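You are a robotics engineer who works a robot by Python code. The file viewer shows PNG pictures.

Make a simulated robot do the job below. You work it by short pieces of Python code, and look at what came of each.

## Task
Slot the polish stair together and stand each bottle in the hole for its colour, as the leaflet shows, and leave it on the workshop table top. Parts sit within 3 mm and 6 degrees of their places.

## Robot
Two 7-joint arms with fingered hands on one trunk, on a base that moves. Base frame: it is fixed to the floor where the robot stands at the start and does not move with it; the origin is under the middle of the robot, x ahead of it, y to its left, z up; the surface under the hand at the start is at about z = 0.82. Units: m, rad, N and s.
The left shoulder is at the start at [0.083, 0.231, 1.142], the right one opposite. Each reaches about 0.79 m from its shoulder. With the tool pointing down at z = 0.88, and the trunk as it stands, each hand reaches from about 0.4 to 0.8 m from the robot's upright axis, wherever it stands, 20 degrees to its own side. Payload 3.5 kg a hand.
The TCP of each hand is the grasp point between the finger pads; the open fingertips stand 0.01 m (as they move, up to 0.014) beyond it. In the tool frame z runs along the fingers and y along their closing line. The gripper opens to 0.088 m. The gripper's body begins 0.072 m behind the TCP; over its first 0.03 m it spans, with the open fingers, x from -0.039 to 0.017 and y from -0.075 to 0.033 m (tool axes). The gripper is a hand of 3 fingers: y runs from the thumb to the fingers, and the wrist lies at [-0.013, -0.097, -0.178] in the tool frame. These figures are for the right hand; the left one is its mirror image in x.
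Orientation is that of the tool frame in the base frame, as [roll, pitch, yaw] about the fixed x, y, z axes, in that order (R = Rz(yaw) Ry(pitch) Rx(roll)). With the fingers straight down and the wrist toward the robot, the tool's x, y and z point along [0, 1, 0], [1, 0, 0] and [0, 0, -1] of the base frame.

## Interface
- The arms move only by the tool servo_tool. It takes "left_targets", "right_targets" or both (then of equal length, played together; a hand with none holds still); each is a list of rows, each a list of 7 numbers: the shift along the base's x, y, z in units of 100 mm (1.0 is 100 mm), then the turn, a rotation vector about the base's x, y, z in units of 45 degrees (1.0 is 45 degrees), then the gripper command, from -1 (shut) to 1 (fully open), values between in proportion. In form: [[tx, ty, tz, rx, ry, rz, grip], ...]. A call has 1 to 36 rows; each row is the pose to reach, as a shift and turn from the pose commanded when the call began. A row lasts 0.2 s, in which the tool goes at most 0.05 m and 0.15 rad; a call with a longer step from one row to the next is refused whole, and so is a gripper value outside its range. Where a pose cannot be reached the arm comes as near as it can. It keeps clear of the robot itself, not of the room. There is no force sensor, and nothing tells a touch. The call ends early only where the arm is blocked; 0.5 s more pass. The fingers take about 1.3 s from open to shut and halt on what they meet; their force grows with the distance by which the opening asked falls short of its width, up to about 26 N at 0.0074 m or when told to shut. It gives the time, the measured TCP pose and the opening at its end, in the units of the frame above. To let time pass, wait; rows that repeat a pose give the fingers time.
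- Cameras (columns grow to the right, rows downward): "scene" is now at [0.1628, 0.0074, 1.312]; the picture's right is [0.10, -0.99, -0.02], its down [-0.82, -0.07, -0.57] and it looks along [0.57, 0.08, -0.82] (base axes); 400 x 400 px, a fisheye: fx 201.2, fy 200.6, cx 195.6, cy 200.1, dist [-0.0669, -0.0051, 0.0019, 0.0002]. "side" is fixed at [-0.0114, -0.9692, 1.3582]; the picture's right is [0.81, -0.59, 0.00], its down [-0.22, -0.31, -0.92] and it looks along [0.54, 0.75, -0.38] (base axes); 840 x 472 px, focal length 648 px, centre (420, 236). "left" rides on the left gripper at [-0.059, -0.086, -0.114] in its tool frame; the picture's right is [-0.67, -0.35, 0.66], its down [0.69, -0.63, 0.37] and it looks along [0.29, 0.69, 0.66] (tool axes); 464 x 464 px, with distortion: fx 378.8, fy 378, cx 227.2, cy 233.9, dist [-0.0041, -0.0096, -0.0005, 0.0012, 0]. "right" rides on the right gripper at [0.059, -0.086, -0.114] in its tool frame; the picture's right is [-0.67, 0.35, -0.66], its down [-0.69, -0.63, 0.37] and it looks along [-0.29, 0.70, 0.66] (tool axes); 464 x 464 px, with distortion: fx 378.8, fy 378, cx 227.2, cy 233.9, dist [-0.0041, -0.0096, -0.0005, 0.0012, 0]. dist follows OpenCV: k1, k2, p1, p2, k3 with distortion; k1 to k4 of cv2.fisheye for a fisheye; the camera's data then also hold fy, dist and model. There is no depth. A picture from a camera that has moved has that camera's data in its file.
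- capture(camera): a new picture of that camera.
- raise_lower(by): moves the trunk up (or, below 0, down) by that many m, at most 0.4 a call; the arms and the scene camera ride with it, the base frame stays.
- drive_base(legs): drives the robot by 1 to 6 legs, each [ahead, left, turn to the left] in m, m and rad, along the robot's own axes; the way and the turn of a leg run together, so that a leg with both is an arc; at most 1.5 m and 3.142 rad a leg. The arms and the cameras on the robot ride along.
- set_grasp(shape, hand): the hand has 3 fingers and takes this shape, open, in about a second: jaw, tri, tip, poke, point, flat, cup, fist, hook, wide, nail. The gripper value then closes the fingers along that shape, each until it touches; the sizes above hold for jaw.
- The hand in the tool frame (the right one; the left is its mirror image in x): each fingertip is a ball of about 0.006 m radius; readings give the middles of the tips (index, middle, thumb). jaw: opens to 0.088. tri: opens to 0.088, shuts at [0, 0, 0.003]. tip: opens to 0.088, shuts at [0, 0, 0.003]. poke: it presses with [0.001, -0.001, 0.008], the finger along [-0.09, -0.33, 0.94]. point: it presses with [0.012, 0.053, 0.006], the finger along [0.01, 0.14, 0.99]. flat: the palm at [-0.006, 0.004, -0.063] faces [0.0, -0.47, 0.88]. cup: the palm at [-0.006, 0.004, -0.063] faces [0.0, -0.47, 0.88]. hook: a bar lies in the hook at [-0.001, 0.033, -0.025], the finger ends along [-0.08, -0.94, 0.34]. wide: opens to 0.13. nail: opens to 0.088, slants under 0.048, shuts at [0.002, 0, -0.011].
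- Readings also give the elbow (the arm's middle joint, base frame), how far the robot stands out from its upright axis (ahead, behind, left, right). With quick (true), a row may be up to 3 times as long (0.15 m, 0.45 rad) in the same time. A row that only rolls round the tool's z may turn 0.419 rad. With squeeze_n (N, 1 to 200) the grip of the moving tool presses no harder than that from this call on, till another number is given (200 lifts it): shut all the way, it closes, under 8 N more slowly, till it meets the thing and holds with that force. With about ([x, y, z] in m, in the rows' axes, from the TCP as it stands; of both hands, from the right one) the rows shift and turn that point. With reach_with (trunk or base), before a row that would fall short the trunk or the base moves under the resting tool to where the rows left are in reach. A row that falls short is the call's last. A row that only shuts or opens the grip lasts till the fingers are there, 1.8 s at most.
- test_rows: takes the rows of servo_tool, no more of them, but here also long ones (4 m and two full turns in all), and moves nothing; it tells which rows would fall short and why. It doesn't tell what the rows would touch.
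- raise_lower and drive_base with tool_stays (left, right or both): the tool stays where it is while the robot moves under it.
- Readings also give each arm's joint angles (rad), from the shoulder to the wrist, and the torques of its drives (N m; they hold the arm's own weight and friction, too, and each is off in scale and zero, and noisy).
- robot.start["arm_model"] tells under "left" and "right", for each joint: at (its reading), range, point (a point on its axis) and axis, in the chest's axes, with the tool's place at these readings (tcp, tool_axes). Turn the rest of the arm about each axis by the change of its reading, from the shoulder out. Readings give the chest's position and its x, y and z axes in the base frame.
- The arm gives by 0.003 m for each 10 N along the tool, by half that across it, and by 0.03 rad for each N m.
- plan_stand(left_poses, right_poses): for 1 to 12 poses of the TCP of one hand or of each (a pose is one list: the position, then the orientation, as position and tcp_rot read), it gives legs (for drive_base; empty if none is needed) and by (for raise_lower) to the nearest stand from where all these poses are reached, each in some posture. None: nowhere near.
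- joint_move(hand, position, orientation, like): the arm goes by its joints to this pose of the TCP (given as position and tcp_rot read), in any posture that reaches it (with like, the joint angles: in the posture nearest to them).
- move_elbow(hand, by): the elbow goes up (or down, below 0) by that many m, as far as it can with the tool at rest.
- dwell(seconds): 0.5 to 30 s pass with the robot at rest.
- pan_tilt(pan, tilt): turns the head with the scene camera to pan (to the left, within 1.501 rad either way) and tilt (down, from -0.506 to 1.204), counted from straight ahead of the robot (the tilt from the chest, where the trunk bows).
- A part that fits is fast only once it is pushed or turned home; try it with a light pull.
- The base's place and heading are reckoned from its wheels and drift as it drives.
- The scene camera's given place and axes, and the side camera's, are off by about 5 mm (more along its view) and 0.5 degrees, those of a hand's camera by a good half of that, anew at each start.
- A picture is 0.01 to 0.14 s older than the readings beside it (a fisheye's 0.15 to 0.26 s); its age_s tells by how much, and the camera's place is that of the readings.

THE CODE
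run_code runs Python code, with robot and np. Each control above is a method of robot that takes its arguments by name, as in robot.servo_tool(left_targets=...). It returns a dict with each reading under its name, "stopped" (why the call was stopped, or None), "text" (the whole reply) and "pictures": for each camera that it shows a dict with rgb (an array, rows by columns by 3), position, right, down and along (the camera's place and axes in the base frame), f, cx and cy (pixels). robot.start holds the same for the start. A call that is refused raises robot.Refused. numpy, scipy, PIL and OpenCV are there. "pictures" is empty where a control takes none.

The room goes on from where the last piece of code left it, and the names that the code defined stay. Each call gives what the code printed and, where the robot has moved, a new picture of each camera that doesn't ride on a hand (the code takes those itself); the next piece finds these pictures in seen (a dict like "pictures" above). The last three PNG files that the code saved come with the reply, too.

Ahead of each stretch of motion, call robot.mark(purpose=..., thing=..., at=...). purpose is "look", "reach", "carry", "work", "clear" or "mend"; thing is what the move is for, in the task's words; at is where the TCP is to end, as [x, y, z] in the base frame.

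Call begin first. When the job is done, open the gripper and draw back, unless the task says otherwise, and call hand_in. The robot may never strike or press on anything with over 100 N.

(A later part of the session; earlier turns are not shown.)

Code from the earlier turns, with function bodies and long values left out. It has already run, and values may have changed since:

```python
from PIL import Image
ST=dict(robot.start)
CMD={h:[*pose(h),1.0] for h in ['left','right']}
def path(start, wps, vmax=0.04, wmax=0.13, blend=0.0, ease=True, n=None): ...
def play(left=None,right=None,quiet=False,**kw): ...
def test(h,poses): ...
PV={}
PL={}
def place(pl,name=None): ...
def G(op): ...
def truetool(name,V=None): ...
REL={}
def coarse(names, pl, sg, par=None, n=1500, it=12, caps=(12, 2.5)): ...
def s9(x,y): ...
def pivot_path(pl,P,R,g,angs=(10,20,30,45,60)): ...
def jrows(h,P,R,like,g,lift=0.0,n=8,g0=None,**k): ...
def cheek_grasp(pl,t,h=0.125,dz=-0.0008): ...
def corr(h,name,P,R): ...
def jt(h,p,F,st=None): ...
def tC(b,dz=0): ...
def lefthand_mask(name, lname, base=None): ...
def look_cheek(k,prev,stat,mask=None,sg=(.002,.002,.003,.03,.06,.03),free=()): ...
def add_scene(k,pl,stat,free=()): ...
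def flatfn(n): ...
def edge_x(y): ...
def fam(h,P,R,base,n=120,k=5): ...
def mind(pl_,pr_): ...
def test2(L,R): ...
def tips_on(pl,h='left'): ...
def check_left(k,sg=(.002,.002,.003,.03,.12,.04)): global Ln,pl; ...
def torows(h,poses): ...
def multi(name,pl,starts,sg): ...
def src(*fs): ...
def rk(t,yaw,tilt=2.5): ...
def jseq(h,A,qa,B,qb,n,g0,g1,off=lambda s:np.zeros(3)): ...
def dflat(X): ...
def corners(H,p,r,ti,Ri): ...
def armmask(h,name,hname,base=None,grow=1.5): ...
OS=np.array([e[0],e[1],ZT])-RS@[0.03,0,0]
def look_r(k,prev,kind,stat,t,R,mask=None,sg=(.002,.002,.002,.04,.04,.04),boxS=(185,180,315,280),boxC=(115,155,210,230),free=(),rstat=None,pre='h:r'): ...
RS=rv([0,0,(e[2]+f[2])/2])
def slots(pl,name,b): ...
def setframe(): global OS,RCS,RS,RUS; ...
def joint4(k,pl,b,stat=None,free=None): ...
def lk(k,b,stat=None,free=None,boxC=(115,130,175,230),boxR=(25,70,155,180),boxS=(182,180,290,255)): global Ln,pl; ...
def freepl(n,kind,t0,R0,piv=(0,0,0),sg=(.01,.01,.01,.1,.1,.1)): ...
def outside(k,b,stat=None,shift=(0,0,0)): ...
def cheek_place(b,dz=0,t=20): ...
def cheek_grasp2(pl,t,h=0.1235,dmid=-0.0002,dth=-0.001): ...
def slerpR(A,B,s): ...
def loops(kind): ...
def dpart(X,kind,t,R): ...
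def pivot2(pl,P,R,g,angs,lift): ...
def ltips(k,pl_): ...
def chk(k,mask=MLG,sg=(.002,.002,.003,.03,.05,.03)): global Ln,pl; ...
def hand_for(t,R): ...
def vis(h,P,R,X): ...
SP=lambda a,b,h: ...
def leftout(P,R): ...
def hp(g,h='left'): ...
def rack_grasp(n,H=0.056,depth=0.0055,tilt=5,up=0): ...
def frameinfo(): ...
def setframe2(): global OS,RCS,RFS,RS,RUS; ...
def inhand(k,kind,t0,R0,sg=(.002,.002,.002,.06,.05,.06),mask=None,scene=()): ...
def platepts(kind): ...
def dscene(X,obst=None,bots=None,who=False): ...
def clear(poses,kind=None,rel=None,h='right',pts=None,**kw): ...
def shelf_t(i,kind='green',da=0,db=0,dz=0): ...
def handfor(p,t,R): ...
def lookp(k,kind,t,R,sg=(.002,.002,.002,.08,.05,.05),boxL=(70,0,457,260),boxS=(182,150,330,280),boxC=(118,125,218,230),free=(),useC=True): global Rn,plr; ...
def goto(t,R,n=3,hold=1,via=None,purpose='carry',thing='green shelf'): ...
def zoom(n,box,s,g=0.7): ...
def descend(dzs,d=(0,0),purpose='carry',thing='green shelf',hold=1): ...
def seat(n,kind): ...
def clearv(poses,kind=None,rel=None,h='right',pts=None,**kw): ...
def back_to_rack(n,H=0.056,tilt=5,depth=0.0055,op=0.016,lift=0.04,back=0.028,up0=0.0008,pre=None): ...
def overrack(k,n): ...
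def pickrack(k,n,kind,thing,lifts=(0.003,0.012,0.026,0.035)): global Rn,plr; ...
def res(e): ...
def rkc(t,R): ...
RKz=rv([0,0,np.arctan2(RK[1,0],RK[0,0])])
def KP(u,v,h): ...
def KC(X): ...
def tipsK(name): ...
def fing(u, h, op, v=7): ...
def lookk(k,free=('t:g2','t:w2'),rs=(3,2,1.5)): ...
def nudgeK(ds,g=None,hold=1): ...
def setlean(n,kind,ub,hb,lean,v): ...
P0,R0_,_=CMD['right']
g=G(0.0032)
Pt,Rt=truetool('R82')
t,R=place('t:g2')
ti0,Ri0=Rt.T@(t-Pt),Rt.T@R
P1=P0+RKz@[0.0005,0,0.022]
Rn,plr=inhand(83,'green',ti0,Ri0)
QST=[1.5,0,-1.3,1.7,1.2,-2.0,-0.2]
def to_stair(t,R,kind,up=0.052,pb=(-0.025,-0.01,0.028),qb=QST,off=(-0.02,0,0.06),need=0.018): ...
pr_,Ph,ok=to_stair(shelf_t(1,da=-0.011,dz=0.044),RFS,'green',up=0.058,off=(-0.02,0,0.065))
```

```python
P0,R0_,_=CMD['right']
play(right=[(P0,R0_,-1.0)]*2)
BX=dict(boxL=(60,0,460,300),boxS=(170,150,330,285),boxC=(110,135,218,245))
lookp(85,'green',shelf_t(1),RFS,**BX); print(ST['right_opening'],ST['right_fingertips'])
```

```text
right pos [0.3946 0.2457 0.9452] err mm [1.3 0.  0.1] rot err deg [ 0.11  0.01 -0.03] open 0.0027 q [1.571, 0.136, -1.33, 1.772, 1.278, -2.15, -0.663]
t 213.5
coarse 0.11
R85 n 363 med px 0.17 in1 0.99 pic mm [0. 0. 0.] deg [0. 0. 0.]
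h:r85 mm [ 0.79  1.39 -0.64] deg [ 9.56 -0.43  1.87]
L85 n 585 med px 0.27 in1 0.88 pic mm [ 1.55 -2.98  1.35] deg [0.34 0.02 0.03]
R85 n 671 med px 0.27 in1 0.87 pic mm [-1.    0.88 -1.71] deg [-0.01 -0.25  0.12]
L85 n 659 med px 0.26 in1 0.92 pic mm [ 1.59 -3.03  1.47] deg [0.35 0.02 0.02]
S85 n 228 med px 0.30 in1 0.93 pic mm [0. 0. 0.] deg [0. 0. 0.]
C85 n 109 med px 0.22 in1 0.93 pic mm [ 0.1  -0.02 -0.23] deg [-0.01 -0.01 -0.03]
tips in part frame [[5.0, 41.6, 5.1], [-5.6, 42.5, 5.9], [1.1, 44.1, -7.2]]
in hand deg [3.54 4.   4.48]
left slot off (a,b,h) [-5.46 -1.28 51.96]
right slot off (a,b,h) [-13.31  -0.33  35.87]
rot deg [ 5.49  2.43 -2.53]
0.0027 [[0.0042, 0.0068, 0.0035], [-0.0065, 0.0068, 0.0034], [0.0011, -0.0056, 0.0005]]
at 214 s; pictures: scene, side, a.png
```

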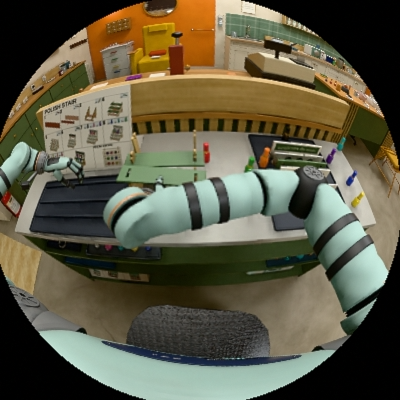

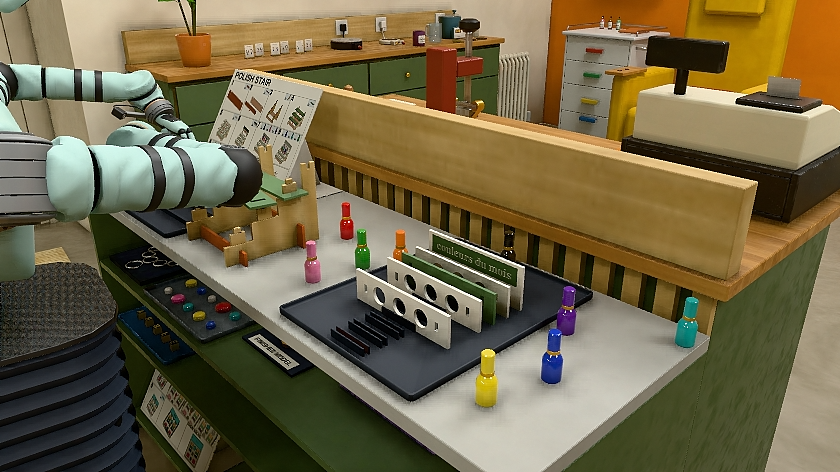

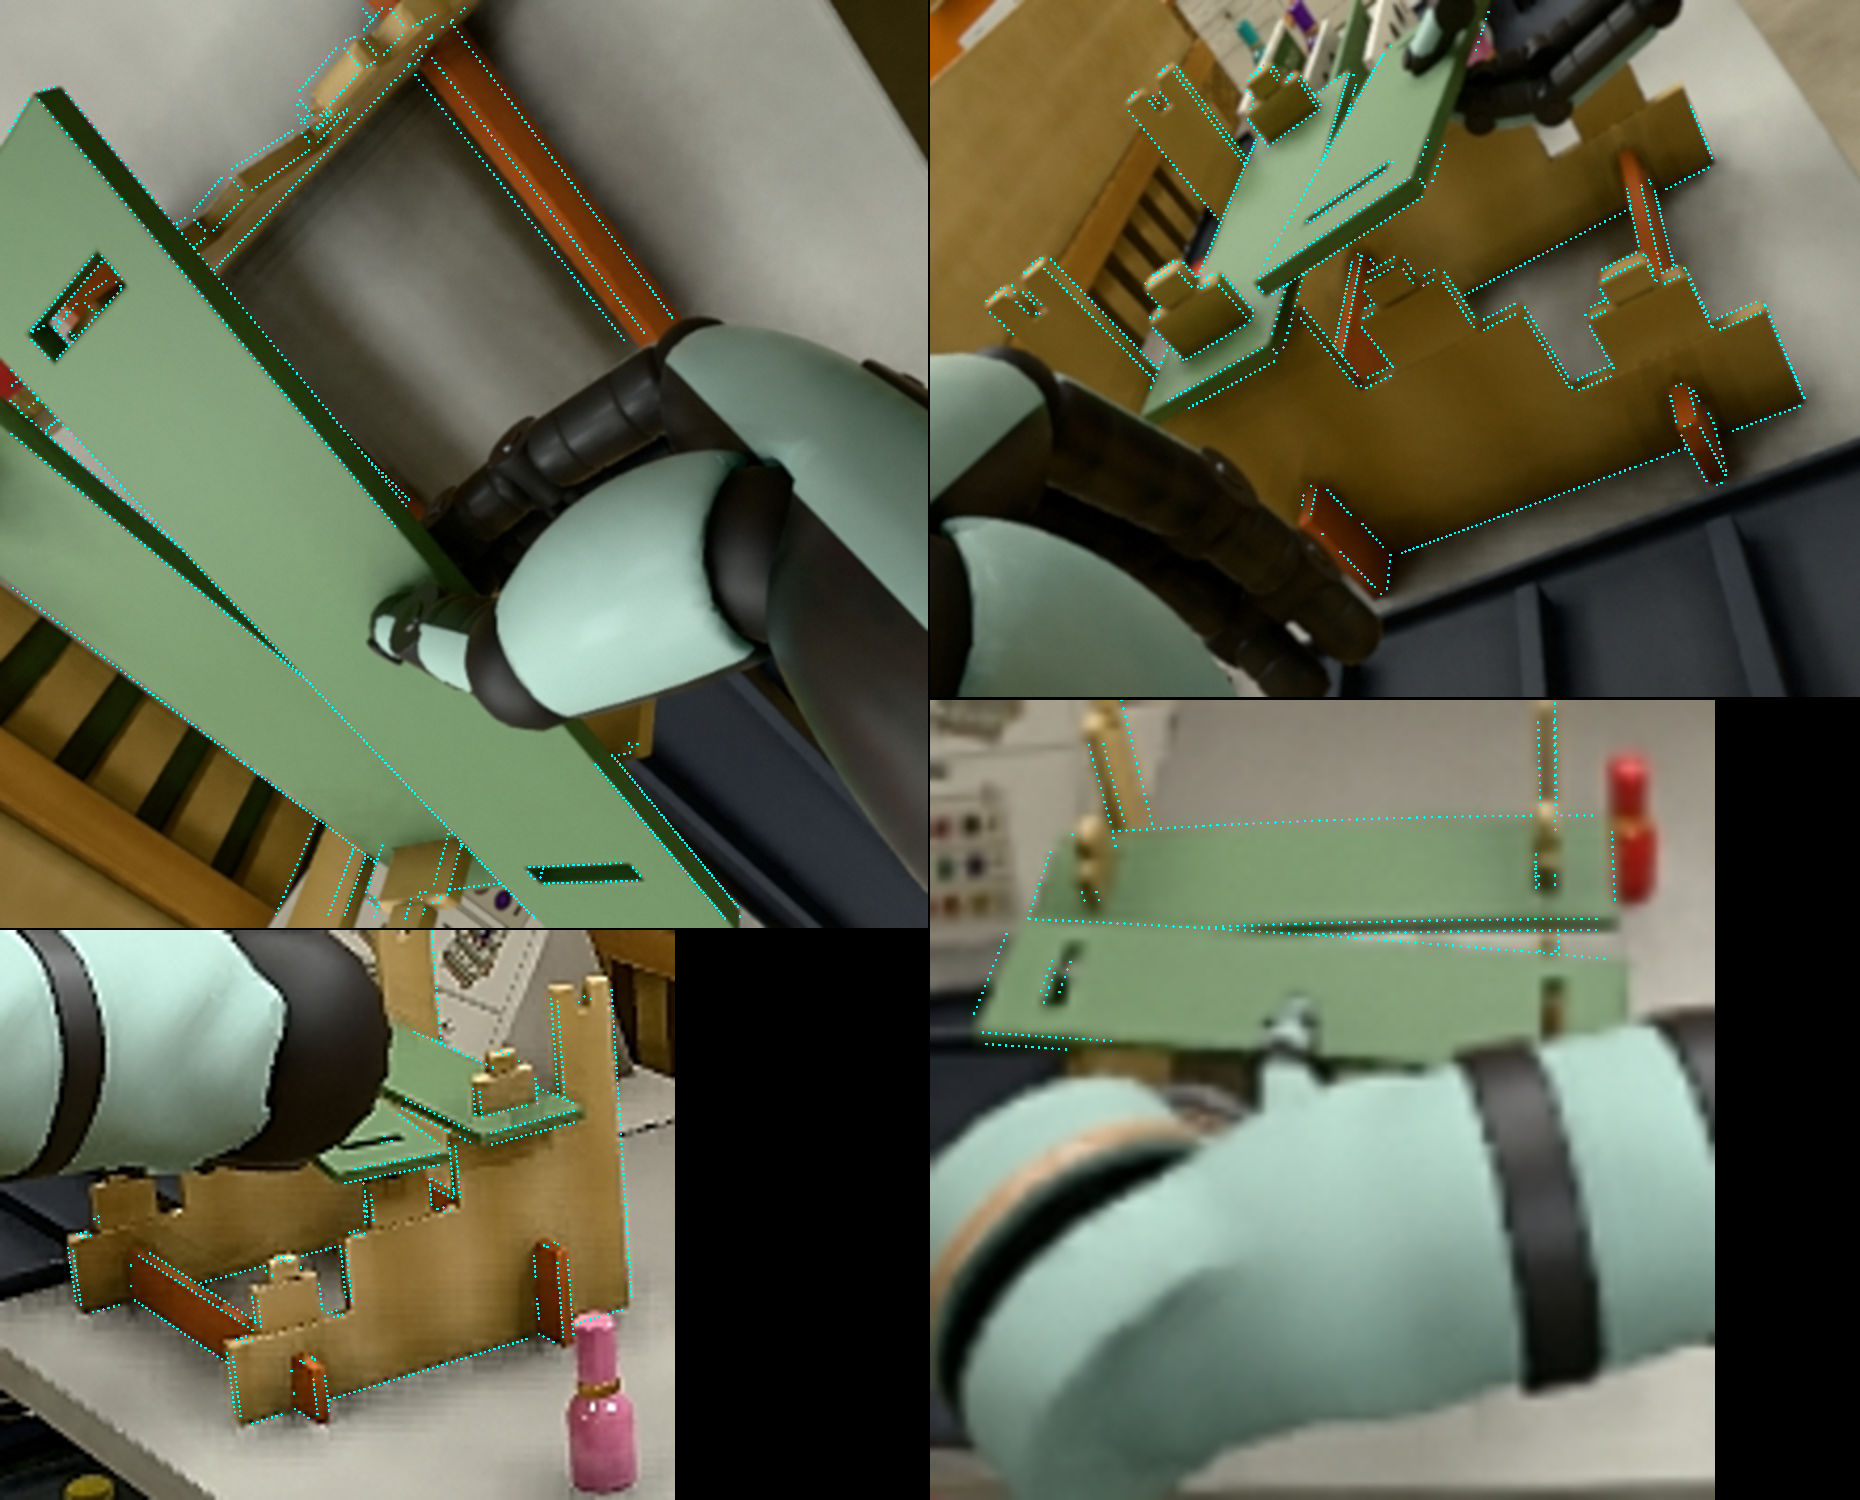

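```python
goto(shelf_t(1,da=-0.002,dz=0.040),RFS,n=4,thing='middle green shelf')
lookp(86,'green',shelf_t(1),RFS,free=('s:g3','s:cL','s:cR'),**BX); print(ST['right_opening'],ST['right_fingertips']); frameinfo()
```

```text
move mm [ 7.4   0.08 -4.57]
right pos [0.4003 0.2465 0.9399] err mm [-0.4 -0.  -0.6] rot err deg [ 0.03 -0.    0.02] open 0.0025 q [1.587, 0.129, -1.377, 1.747, 1.251, -2.152, -0.737]
t 214.6
coarse 0.2
R86 n 348 med px 0.24 in1 0.99 pic mm [0. 0. 0.] deg [0. 0. 0.]
h:r86 mm [-0.05 -0.16 -0.03] deg [-0.41 -0.22 -0.13]
L86 n 552 med px 0.27 in1 0.89 pic mm [ 1.47 -3.11  1.17] deg [0.36 0.03 0.02]
R86 n 722 med px 0.35 in1 0.92 pic mm [-0.21  0.59 -1.89] deg [0.11 0.09 0.27]
L86 n 650 med px 0.23 in1 0.93 pic mm [ 0.16 -1.94  0.98] deg [ 0.19 -0.18  0.15]
S86 n 234 med px 0.22 in1 0.93 pic mm [0. 0. 0.] deg [0. 0. 0.]
C86 n 113 med px 0.32 in1 0.93 pic mm [-0.16 -0.06 -0.28] deg [-0.03  0.02 -0.01]
tips in part frame [[5.1, 41.6, 5.2], [-5.6, 42.4, 6.0], [1.6, 42.8, -6.1]]
in hand deg [3.21 3.8  4.34]
left slot off (a,b,h) [-4.22 -1.2  39.94]
right slot off (a,b,h) [-3.4  -1.2  41.32]
rot deg [-0.46  0.06  0.28]
0.0025 [[0.0042, 0.0068, 0.0035], [-0.0065, 0.0068, 0.0034], [0.0015, -0.0047, 0.0019]]
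s:cL posts (a,b) err mm [[0.0, 0.9, 0.1], [0.1, 0.5, -0.0], [0.2, 0.1, -0.1], [0.2, -0.2, -0.2]]
s:cR posts (a,b) err mm [[-0.6, 0.2, -0.3], [-0.6, 0.3, -0.3], [-0.6, 0.4, -0.3], [-0.6, 0.4, -0.3]]
at 215 s; pictures: scene, side, a.png
```

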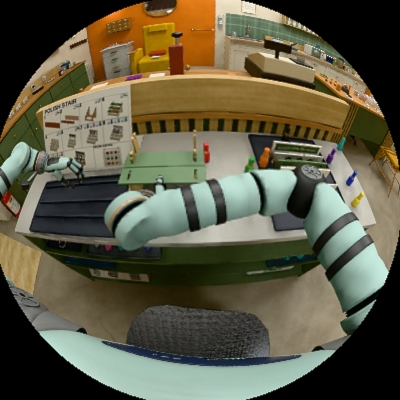

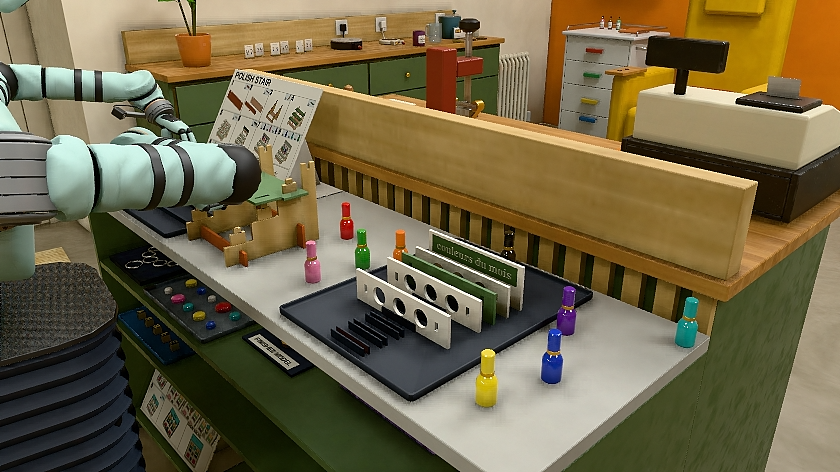

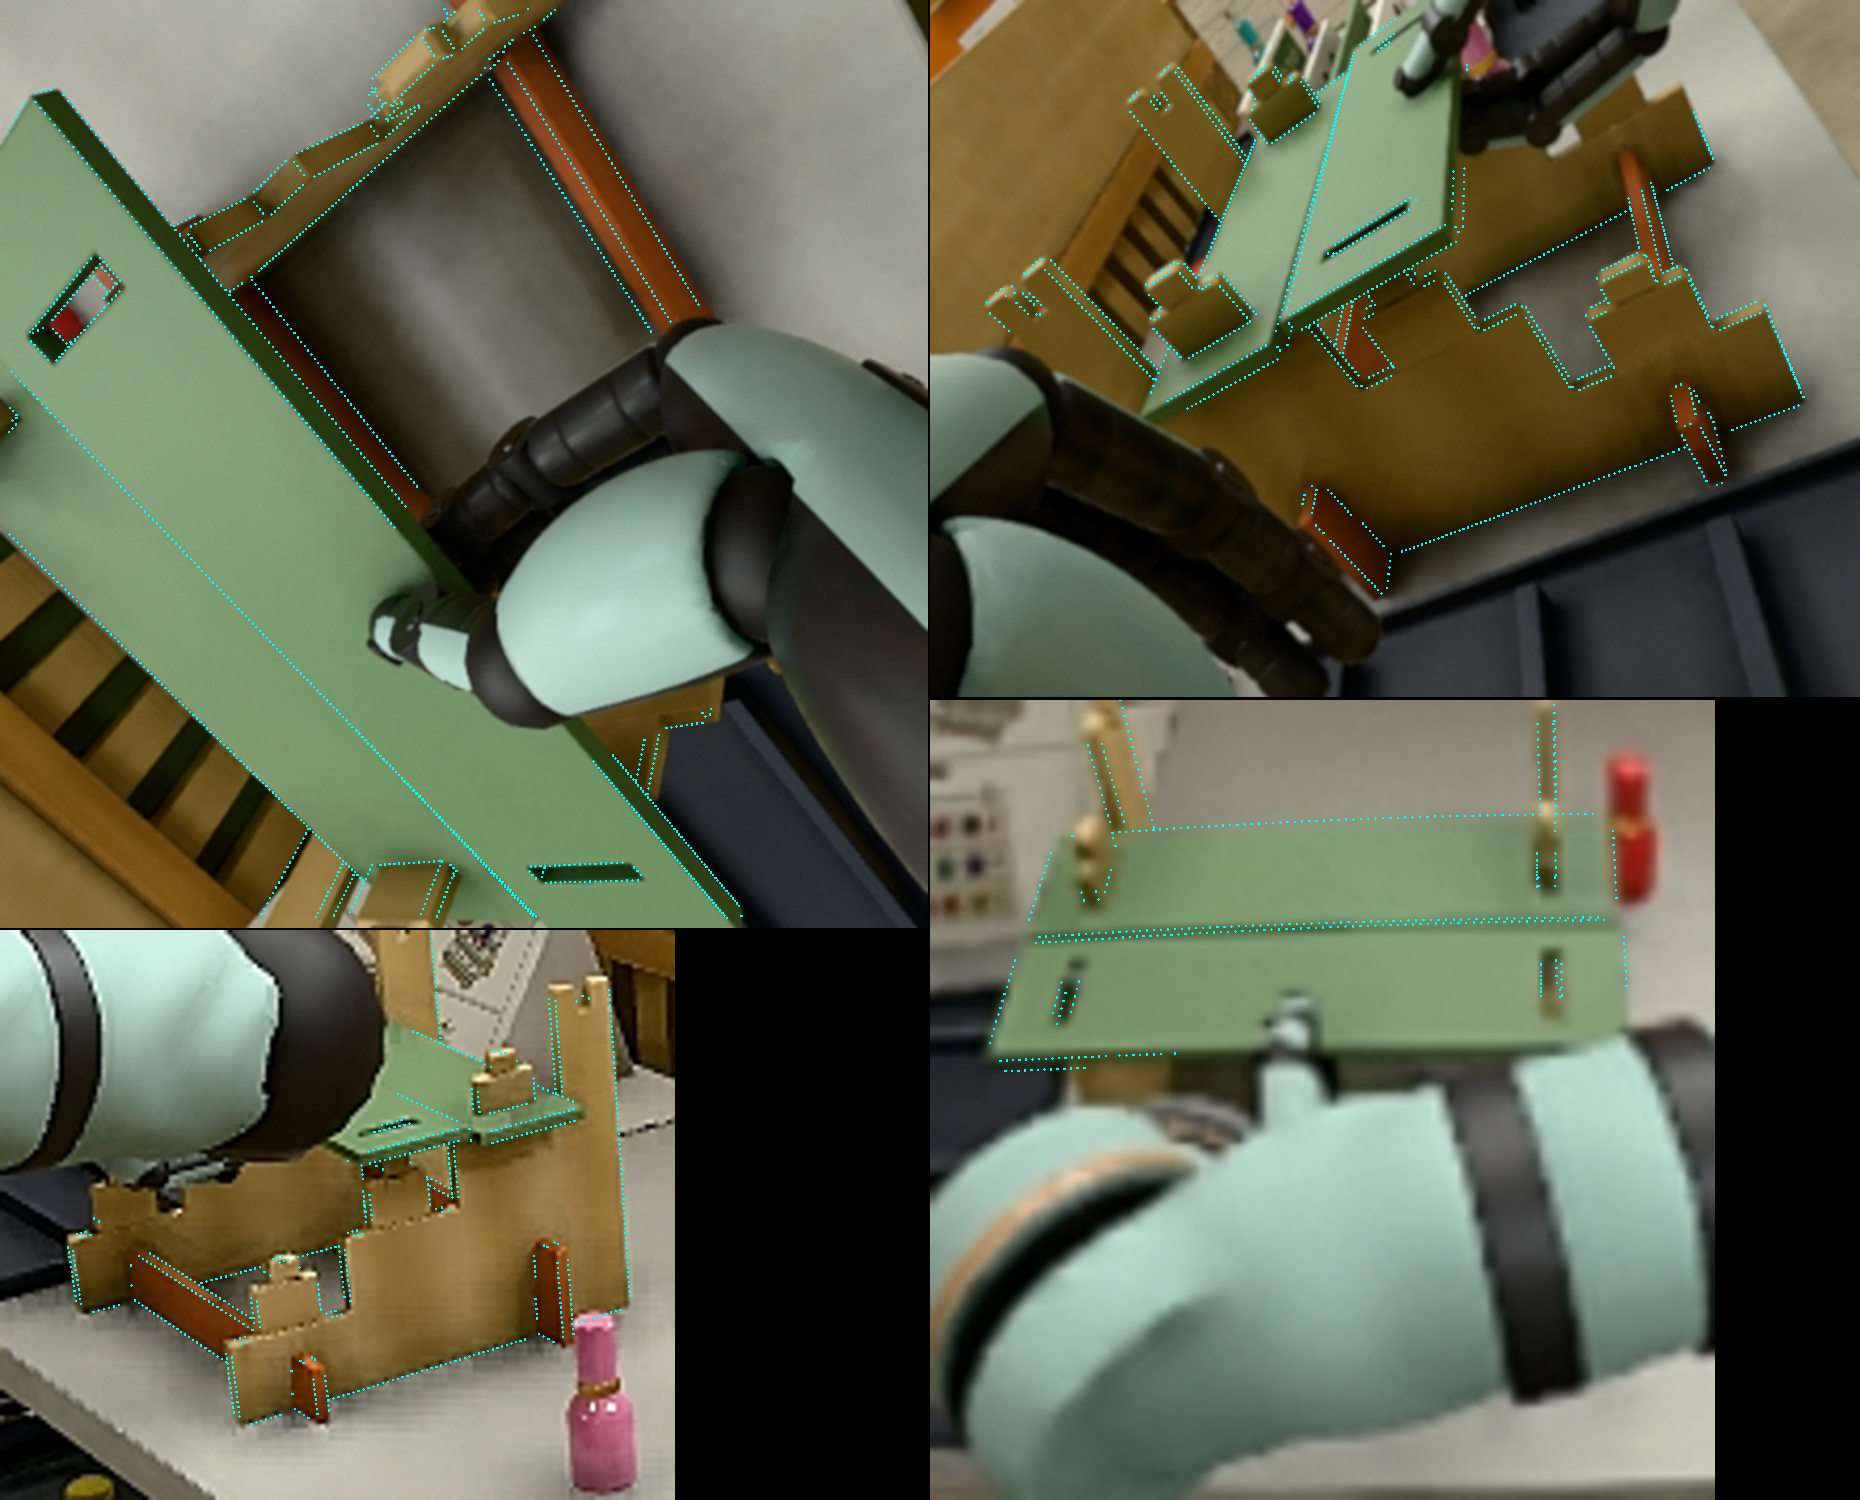

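```python
descend([2.5,5],d=(3.2,1.5),thing='middle green shelf')
lookp(87,'green',shelf_t(1),RFS,free=('s:g3','s:cL','s:cR'),**BX); print(ST['right_opening'],ST['right_fingertips']); frameinfo()
```

```text
right pos [0.4018 0.2477 0.9335] err mm [-1.9 -0.7 -2. ] rot err deg [-0.03  0.04  0.01] open 0.0028 q [1.58, 0.122, -1.386, 1.726, 1.229, -2.126, -0.752]
t 215.7
coarse 0.16
R87 n 374 med px 0.17 in1 0.99 pic mm [0. 0. 0.] deg [0. 0. 0.]
h:r87 mm [ 0.15 -0.78  0.07] deg [-1.44  0.49 -3.43]
L87 n 540 med px 0.31 in1 0.86 pic mm [ 0.24 -1.44  0.91] deg [ 0.16 -0.2   0.22]
R87 n 942 med px 0.20 in1 0.95 pic mm [-1.01  1.03 -0.18] deg [-0.03  0.08 -0.05]
L87 n 649 med px 0.26 in1 0.92 pic mm [ 0.84 -2.03  0.44] deg [ 0.29 -0.06  0.1 ]
S87 n 235 med px 0.21 in1 0.93 pic mm [0. 0. 0.] deg [0. 0. 0.]
C87 n 121 med px 0.27 in1 0.96 pic mm [ 0.04 -0.13  0.06] deg [-0.03 -0.01 -0.02]
tips in part frame [[4.9, 41.4, 4.9], [-5.0, 42.6, 5.6], [0.9, 42.2, -6.8]]
in hand deg [1.82 4.33 0.78]
left slot off (a,b,h) [ 2.04  0.55 29.5 ]
right slot off (a,b,h) [ 0.46  0.93 40.73]
rot deg [-3.78  1.35 -0.58]
0.0028 [[0.0046, 0.0054, 0.0034], [-0.0054, 0.0059, 0.003], [0.0007, -0.0064, 0.0025]]
s:cL posts (a,b) err mm [[-0.1, 1.4, 0.1], [-0.0, 0.7, 0.0], [0.0, 0.0, -0.1], [0.1, -0.5, -0.1]]
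s:cR posts (a,b) err mm [[-0.1, 1.0, -0.2], [-0.0, 0.5, -0.2], [-0.0, -0.0, -0.3], [0.0, -0.4, -0.3]]
at 216 s; pictures: scene, side, a.png
```

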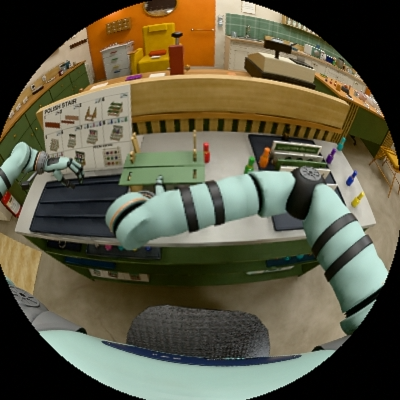

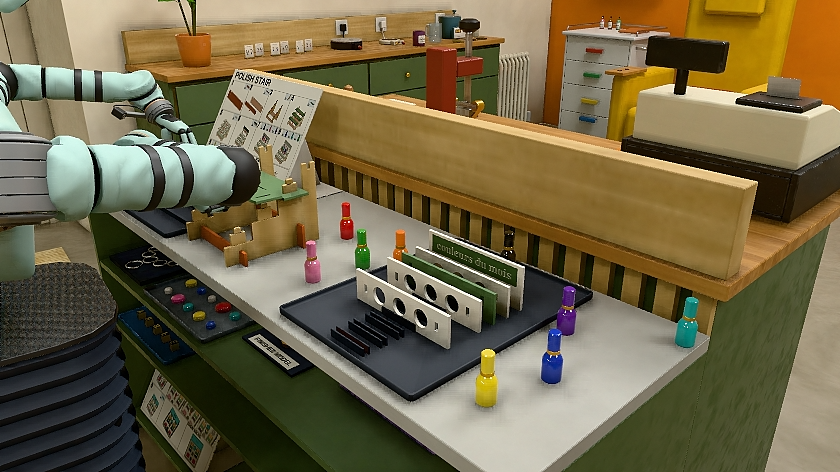

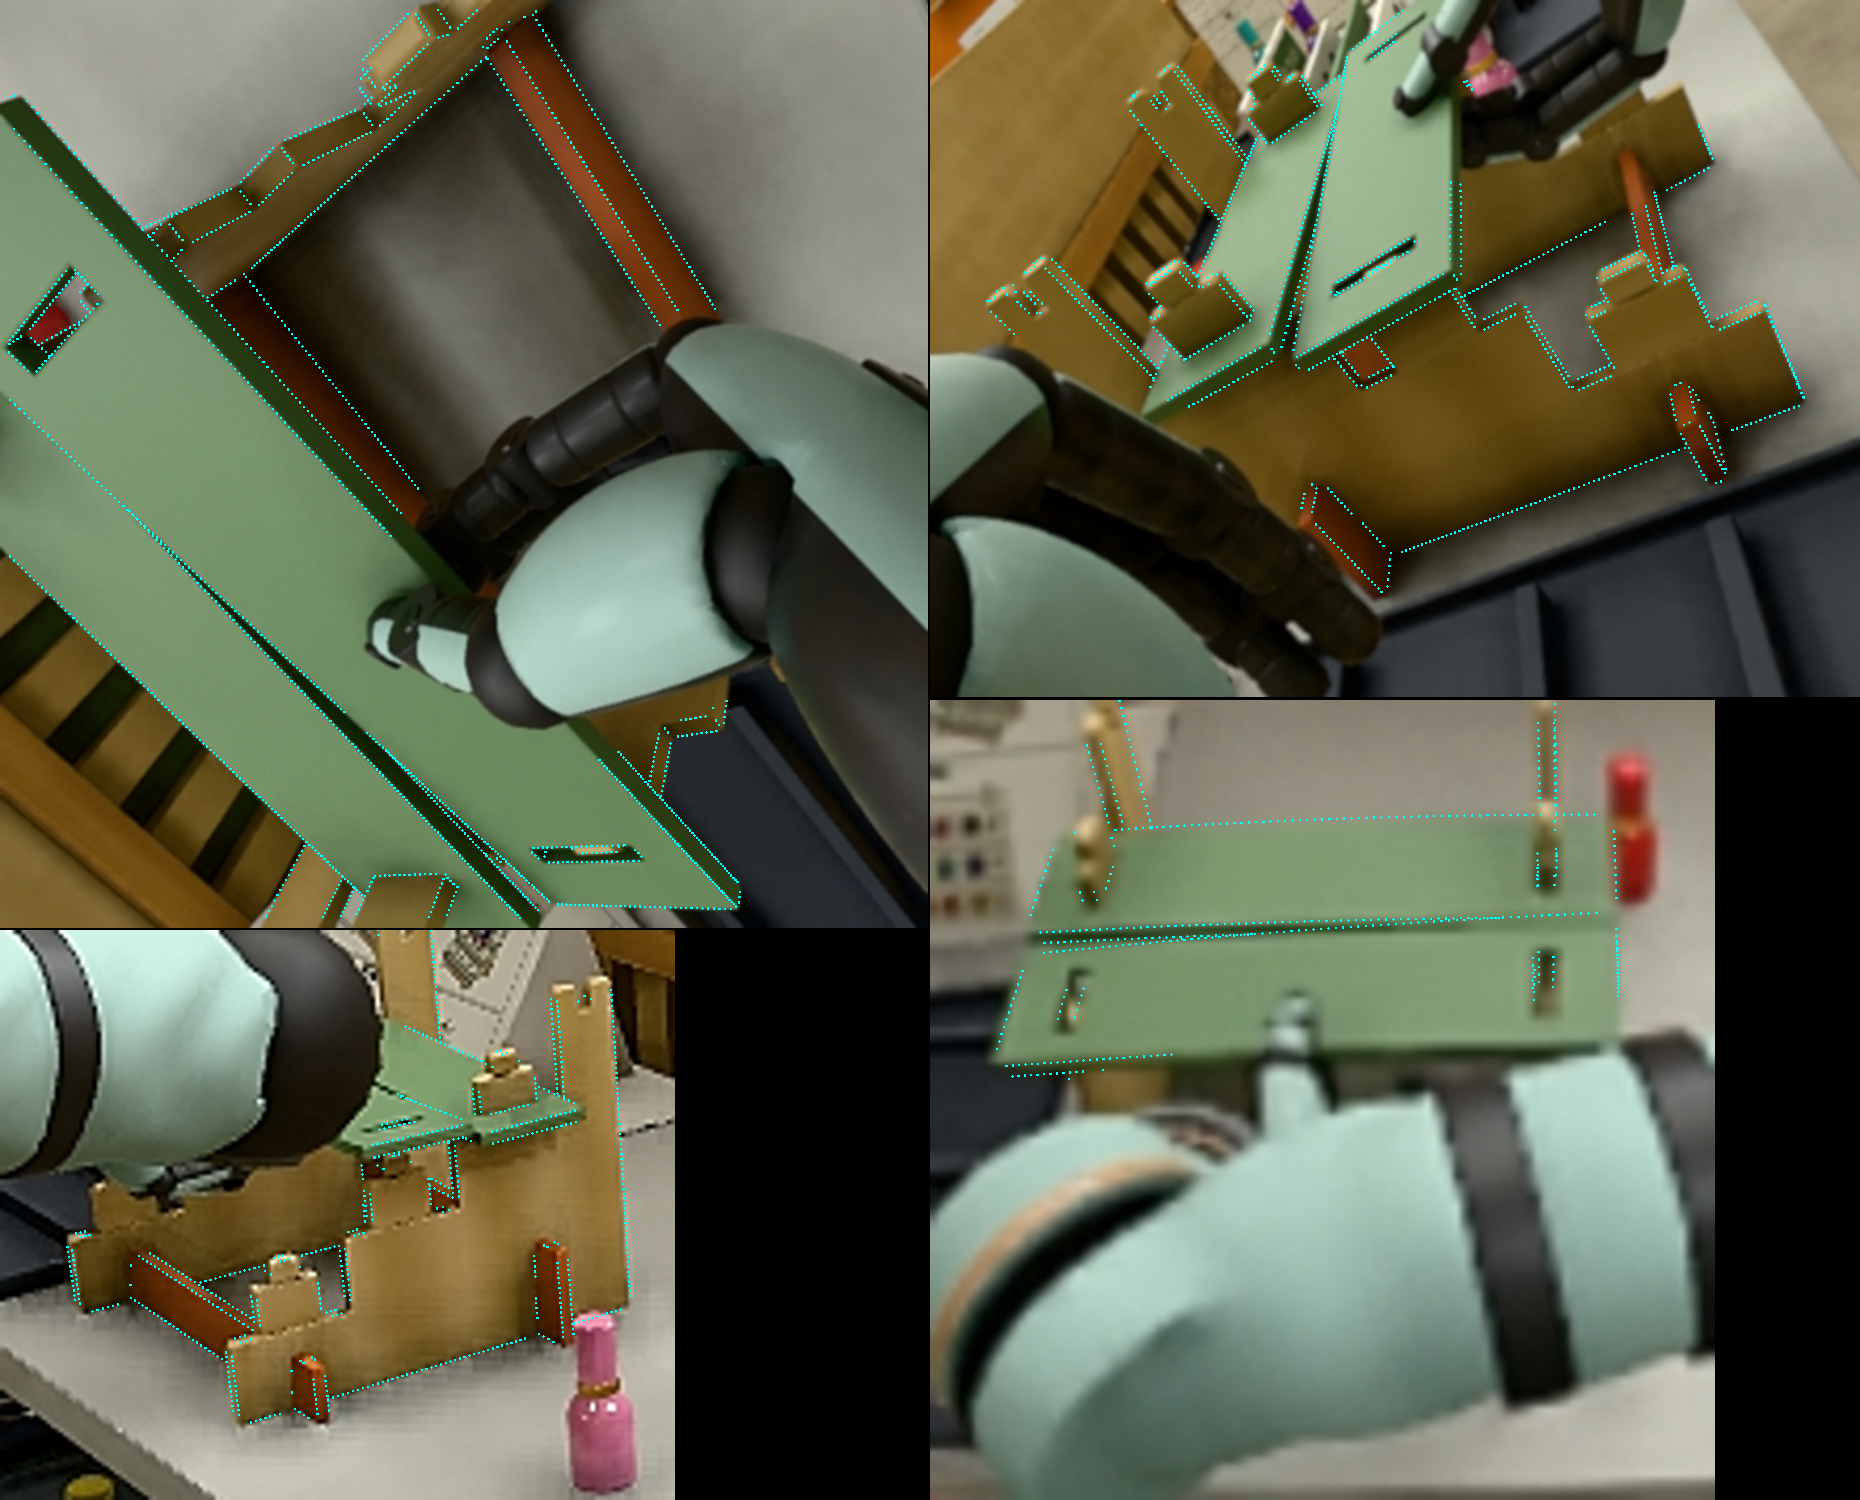

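```python
im=Image.new('RGB',(1860,1700))
im.paste(zoom('S86',(250,175,300,225),18,0.8),(0,0)); im.paste(zoom('S87',(250,175,300,225),18,0.8),(930,0))
im.paste(zoom('L87',(190,0,310,100),7.7,0.7),(0,910)); im.paste(zoom('R87',(0,130,120,230),7.7,0.7),(930,910)); im.save('a.png')
for o,n in((plr,Rn),('s:g3',None)):
    t,R=place(o,n); print(o,[((t+R@[x,y,0]-OS)@RS*1e3).round(1).tolist() for x in(-.11,.11) for y in(0,.056)])
```

```text
h:r87 [[120.3, 110.2, 106.2], [64.3, 110.8, 107.5], [118.2, -109.3, 120.7], [62.2, -108.7, 122.0]]
s:g3 [[179.1, 109.9, 114.9], [123.1, 110.2, 114.8], [177.8, -110.1, 114.6], [121.8, -109.8, 114.5]]
at 216 s; pictures: a.png
```

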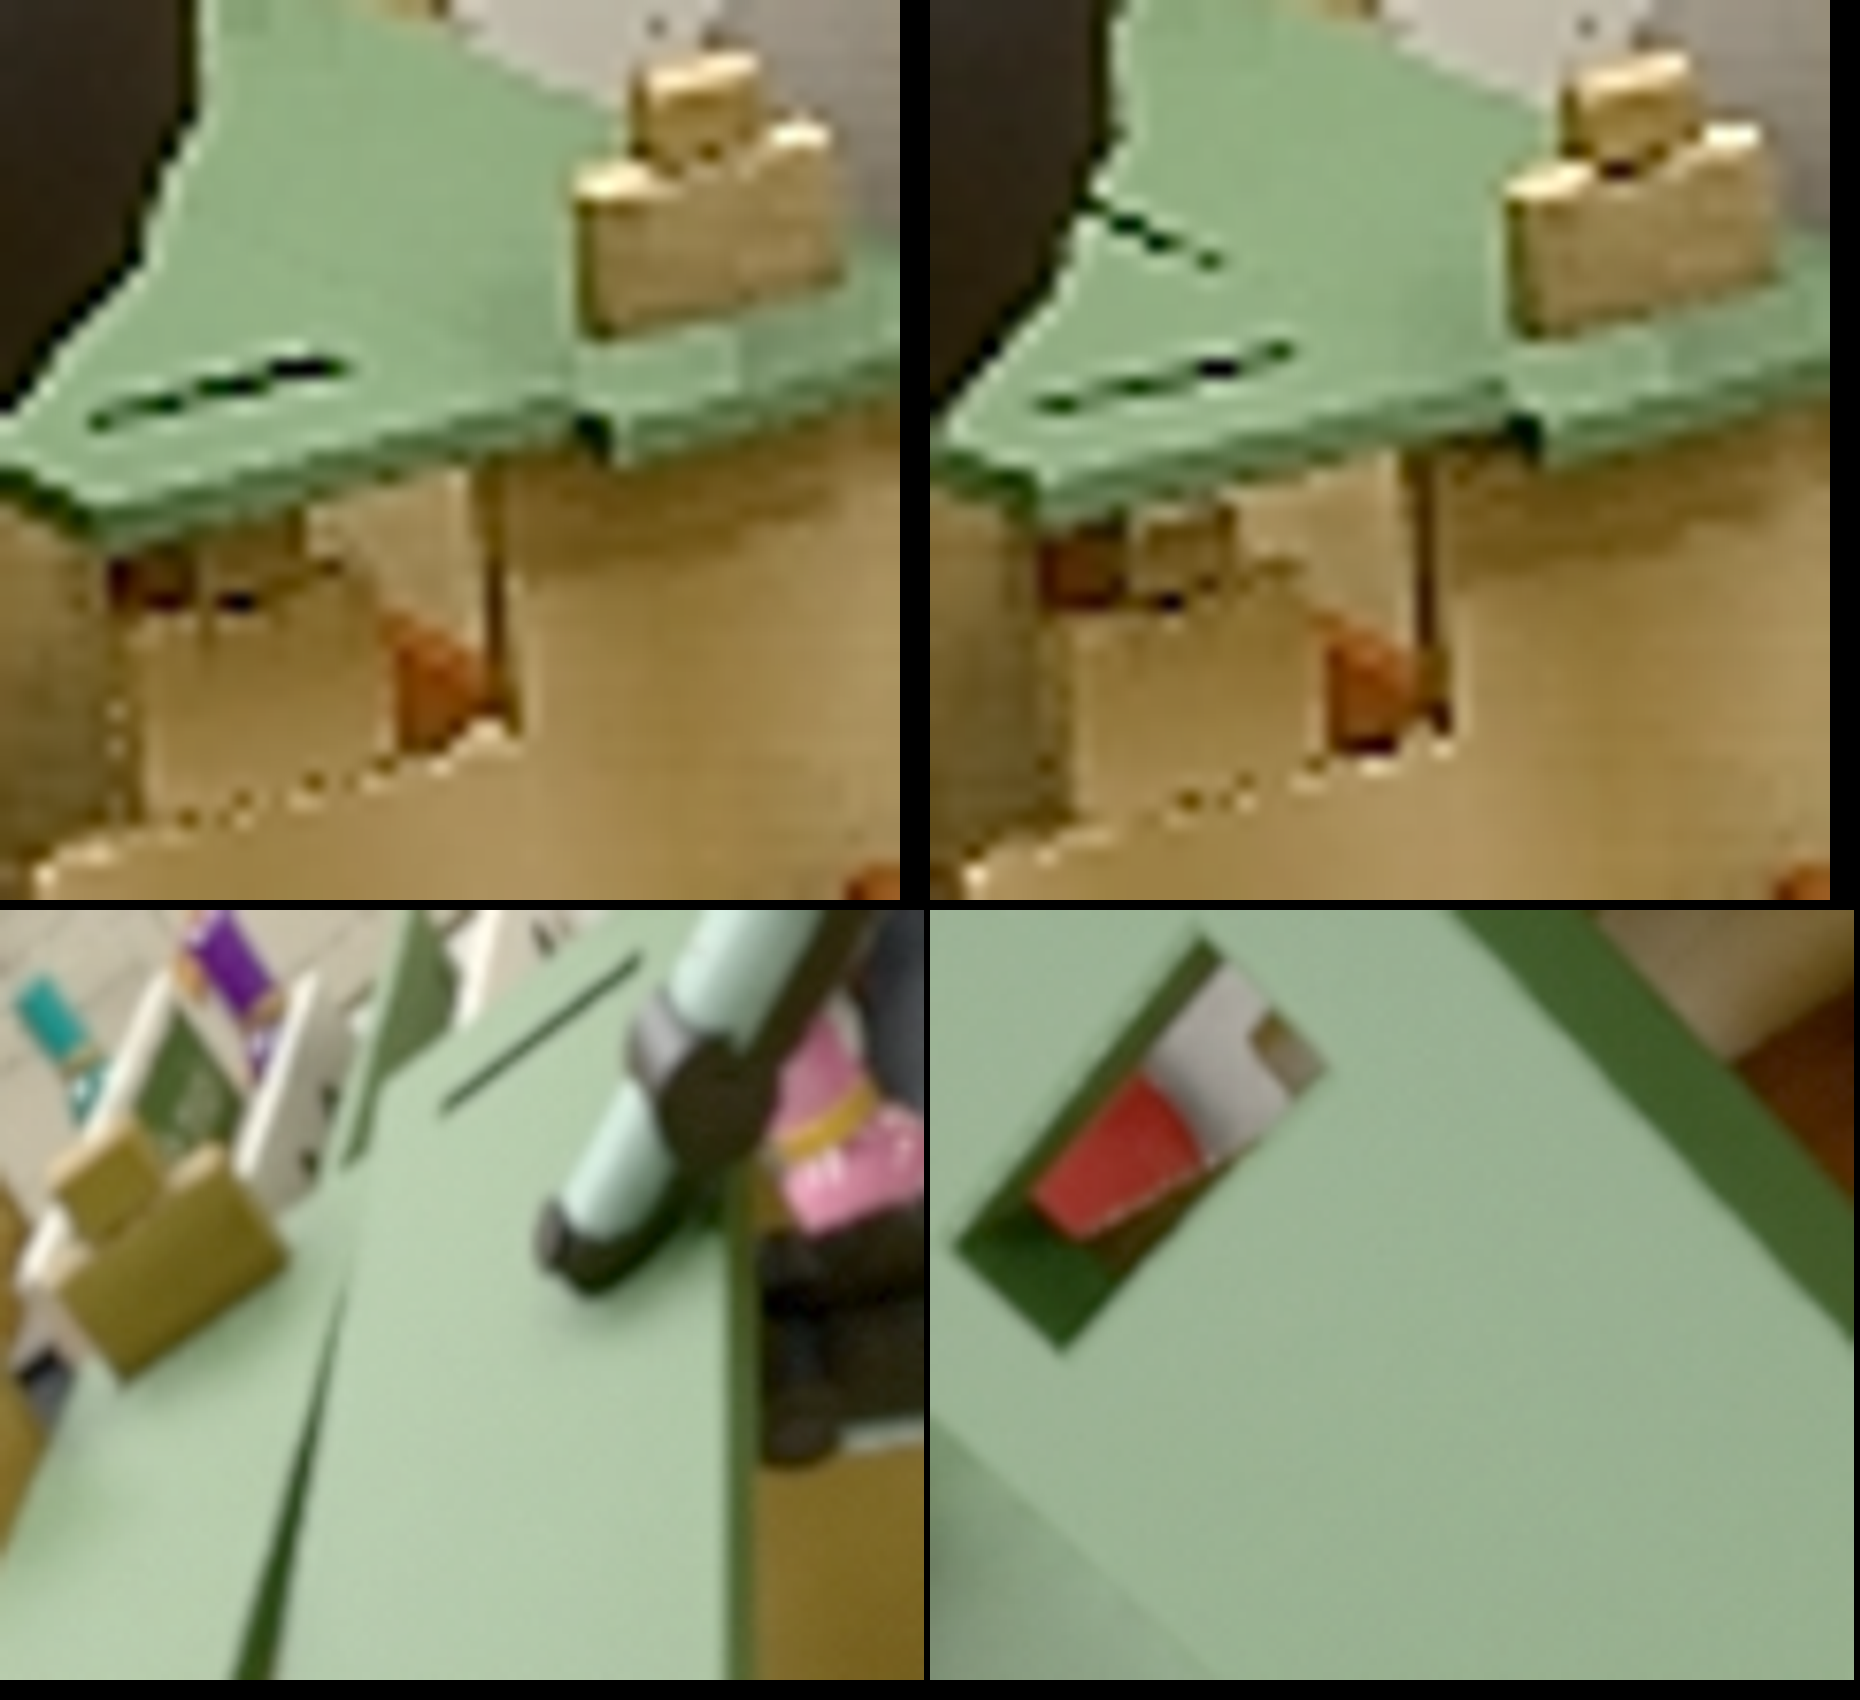

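```python
descend([1.5,4,6.5,9,11],d=(-1.2,-0.2),thing='middle green shelf')
lookp(88,'green',shelf_t(1),RFS,free=('s:g3','s:cL','s:cR'),**BX); print(ST['right_opening'],ST['right_fingertips']); frameinfo()
```

```text
right pos [0.402  0.2475 0.924 ] err mm [-0.5 -0.5 -0.5] rot err deg [0.02 0.05 0.01] open 0.0028 q [1.564, 0.117, -1.405, 1.716, 1.199, -2.105, -0.756]
t 217.2
coarse 0.16
R88 n 360 med px 0.13 in1 0.99 pic mm [0. 0. 0.] deg [0. 0. 0.]
h:r88 mm [-0.24  0.16  0.16] deg [-0.17 -0.94  1.81]
L88 n 541 med px 0.23 in1 0.92 pic mm [ 1.   -2.27  0.4 ] deg [ 0.3  -0.02  0.04]
R88 n 882 med px 0.17 in1 0.95 pic mm [-0.78  0.74 -0.31] deg [-0.04  0.22 -0.15]
L88 n 643 med px 0.23 in1 0.94 pic mm [ 1.22 -2.3   0.67] deg [ 0.27 -0.01 -0.01]
S88 n 235 med px 0.25 in1 0.95 pic mm [0. 0. 0.] deg [0. 0. 0.]
C88 n 131 med px 0.22 in1 0.98 pic mm [-0.08 -0.26 -0.18] deg [-0.03 -0.   -0.04]
tips in part frame [[5.4, 41.2, 5.7], [-4.9, 43.5, 6.1], [1.1, 42.3, -6.9]]
in hand deg [1.49 3.52 2.52]
left slot off (a,b,h) [ 0.    0.24 21.25]
right slot off (a,b,h) [ 0.32  0.35 27.47]
rot deg [-2.1   1.79  0.07]
0.0028 [[0.0045, 0.0064, 0.0037], [-0.0059, 0.0064, 0.002], [0.0007, -0.0064, 0.0025]]
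s:cL posts (a,b) err mm [[-0.1, 1.1, -0.2], [-0.2, 0.5, -0.2], [-0.2, -0.1, -0.1], [-0.2, -0.6, -0.1]]
s:cR posts (a,b) err mm [[-0.3, 0.6, 0.2], [-0.3, 0.1, 0.1], [-0.3, -0.4, 0.1], [-0.3, -0.7, 0.1]]
at 217 s; pictures: scene, side, a.png
```

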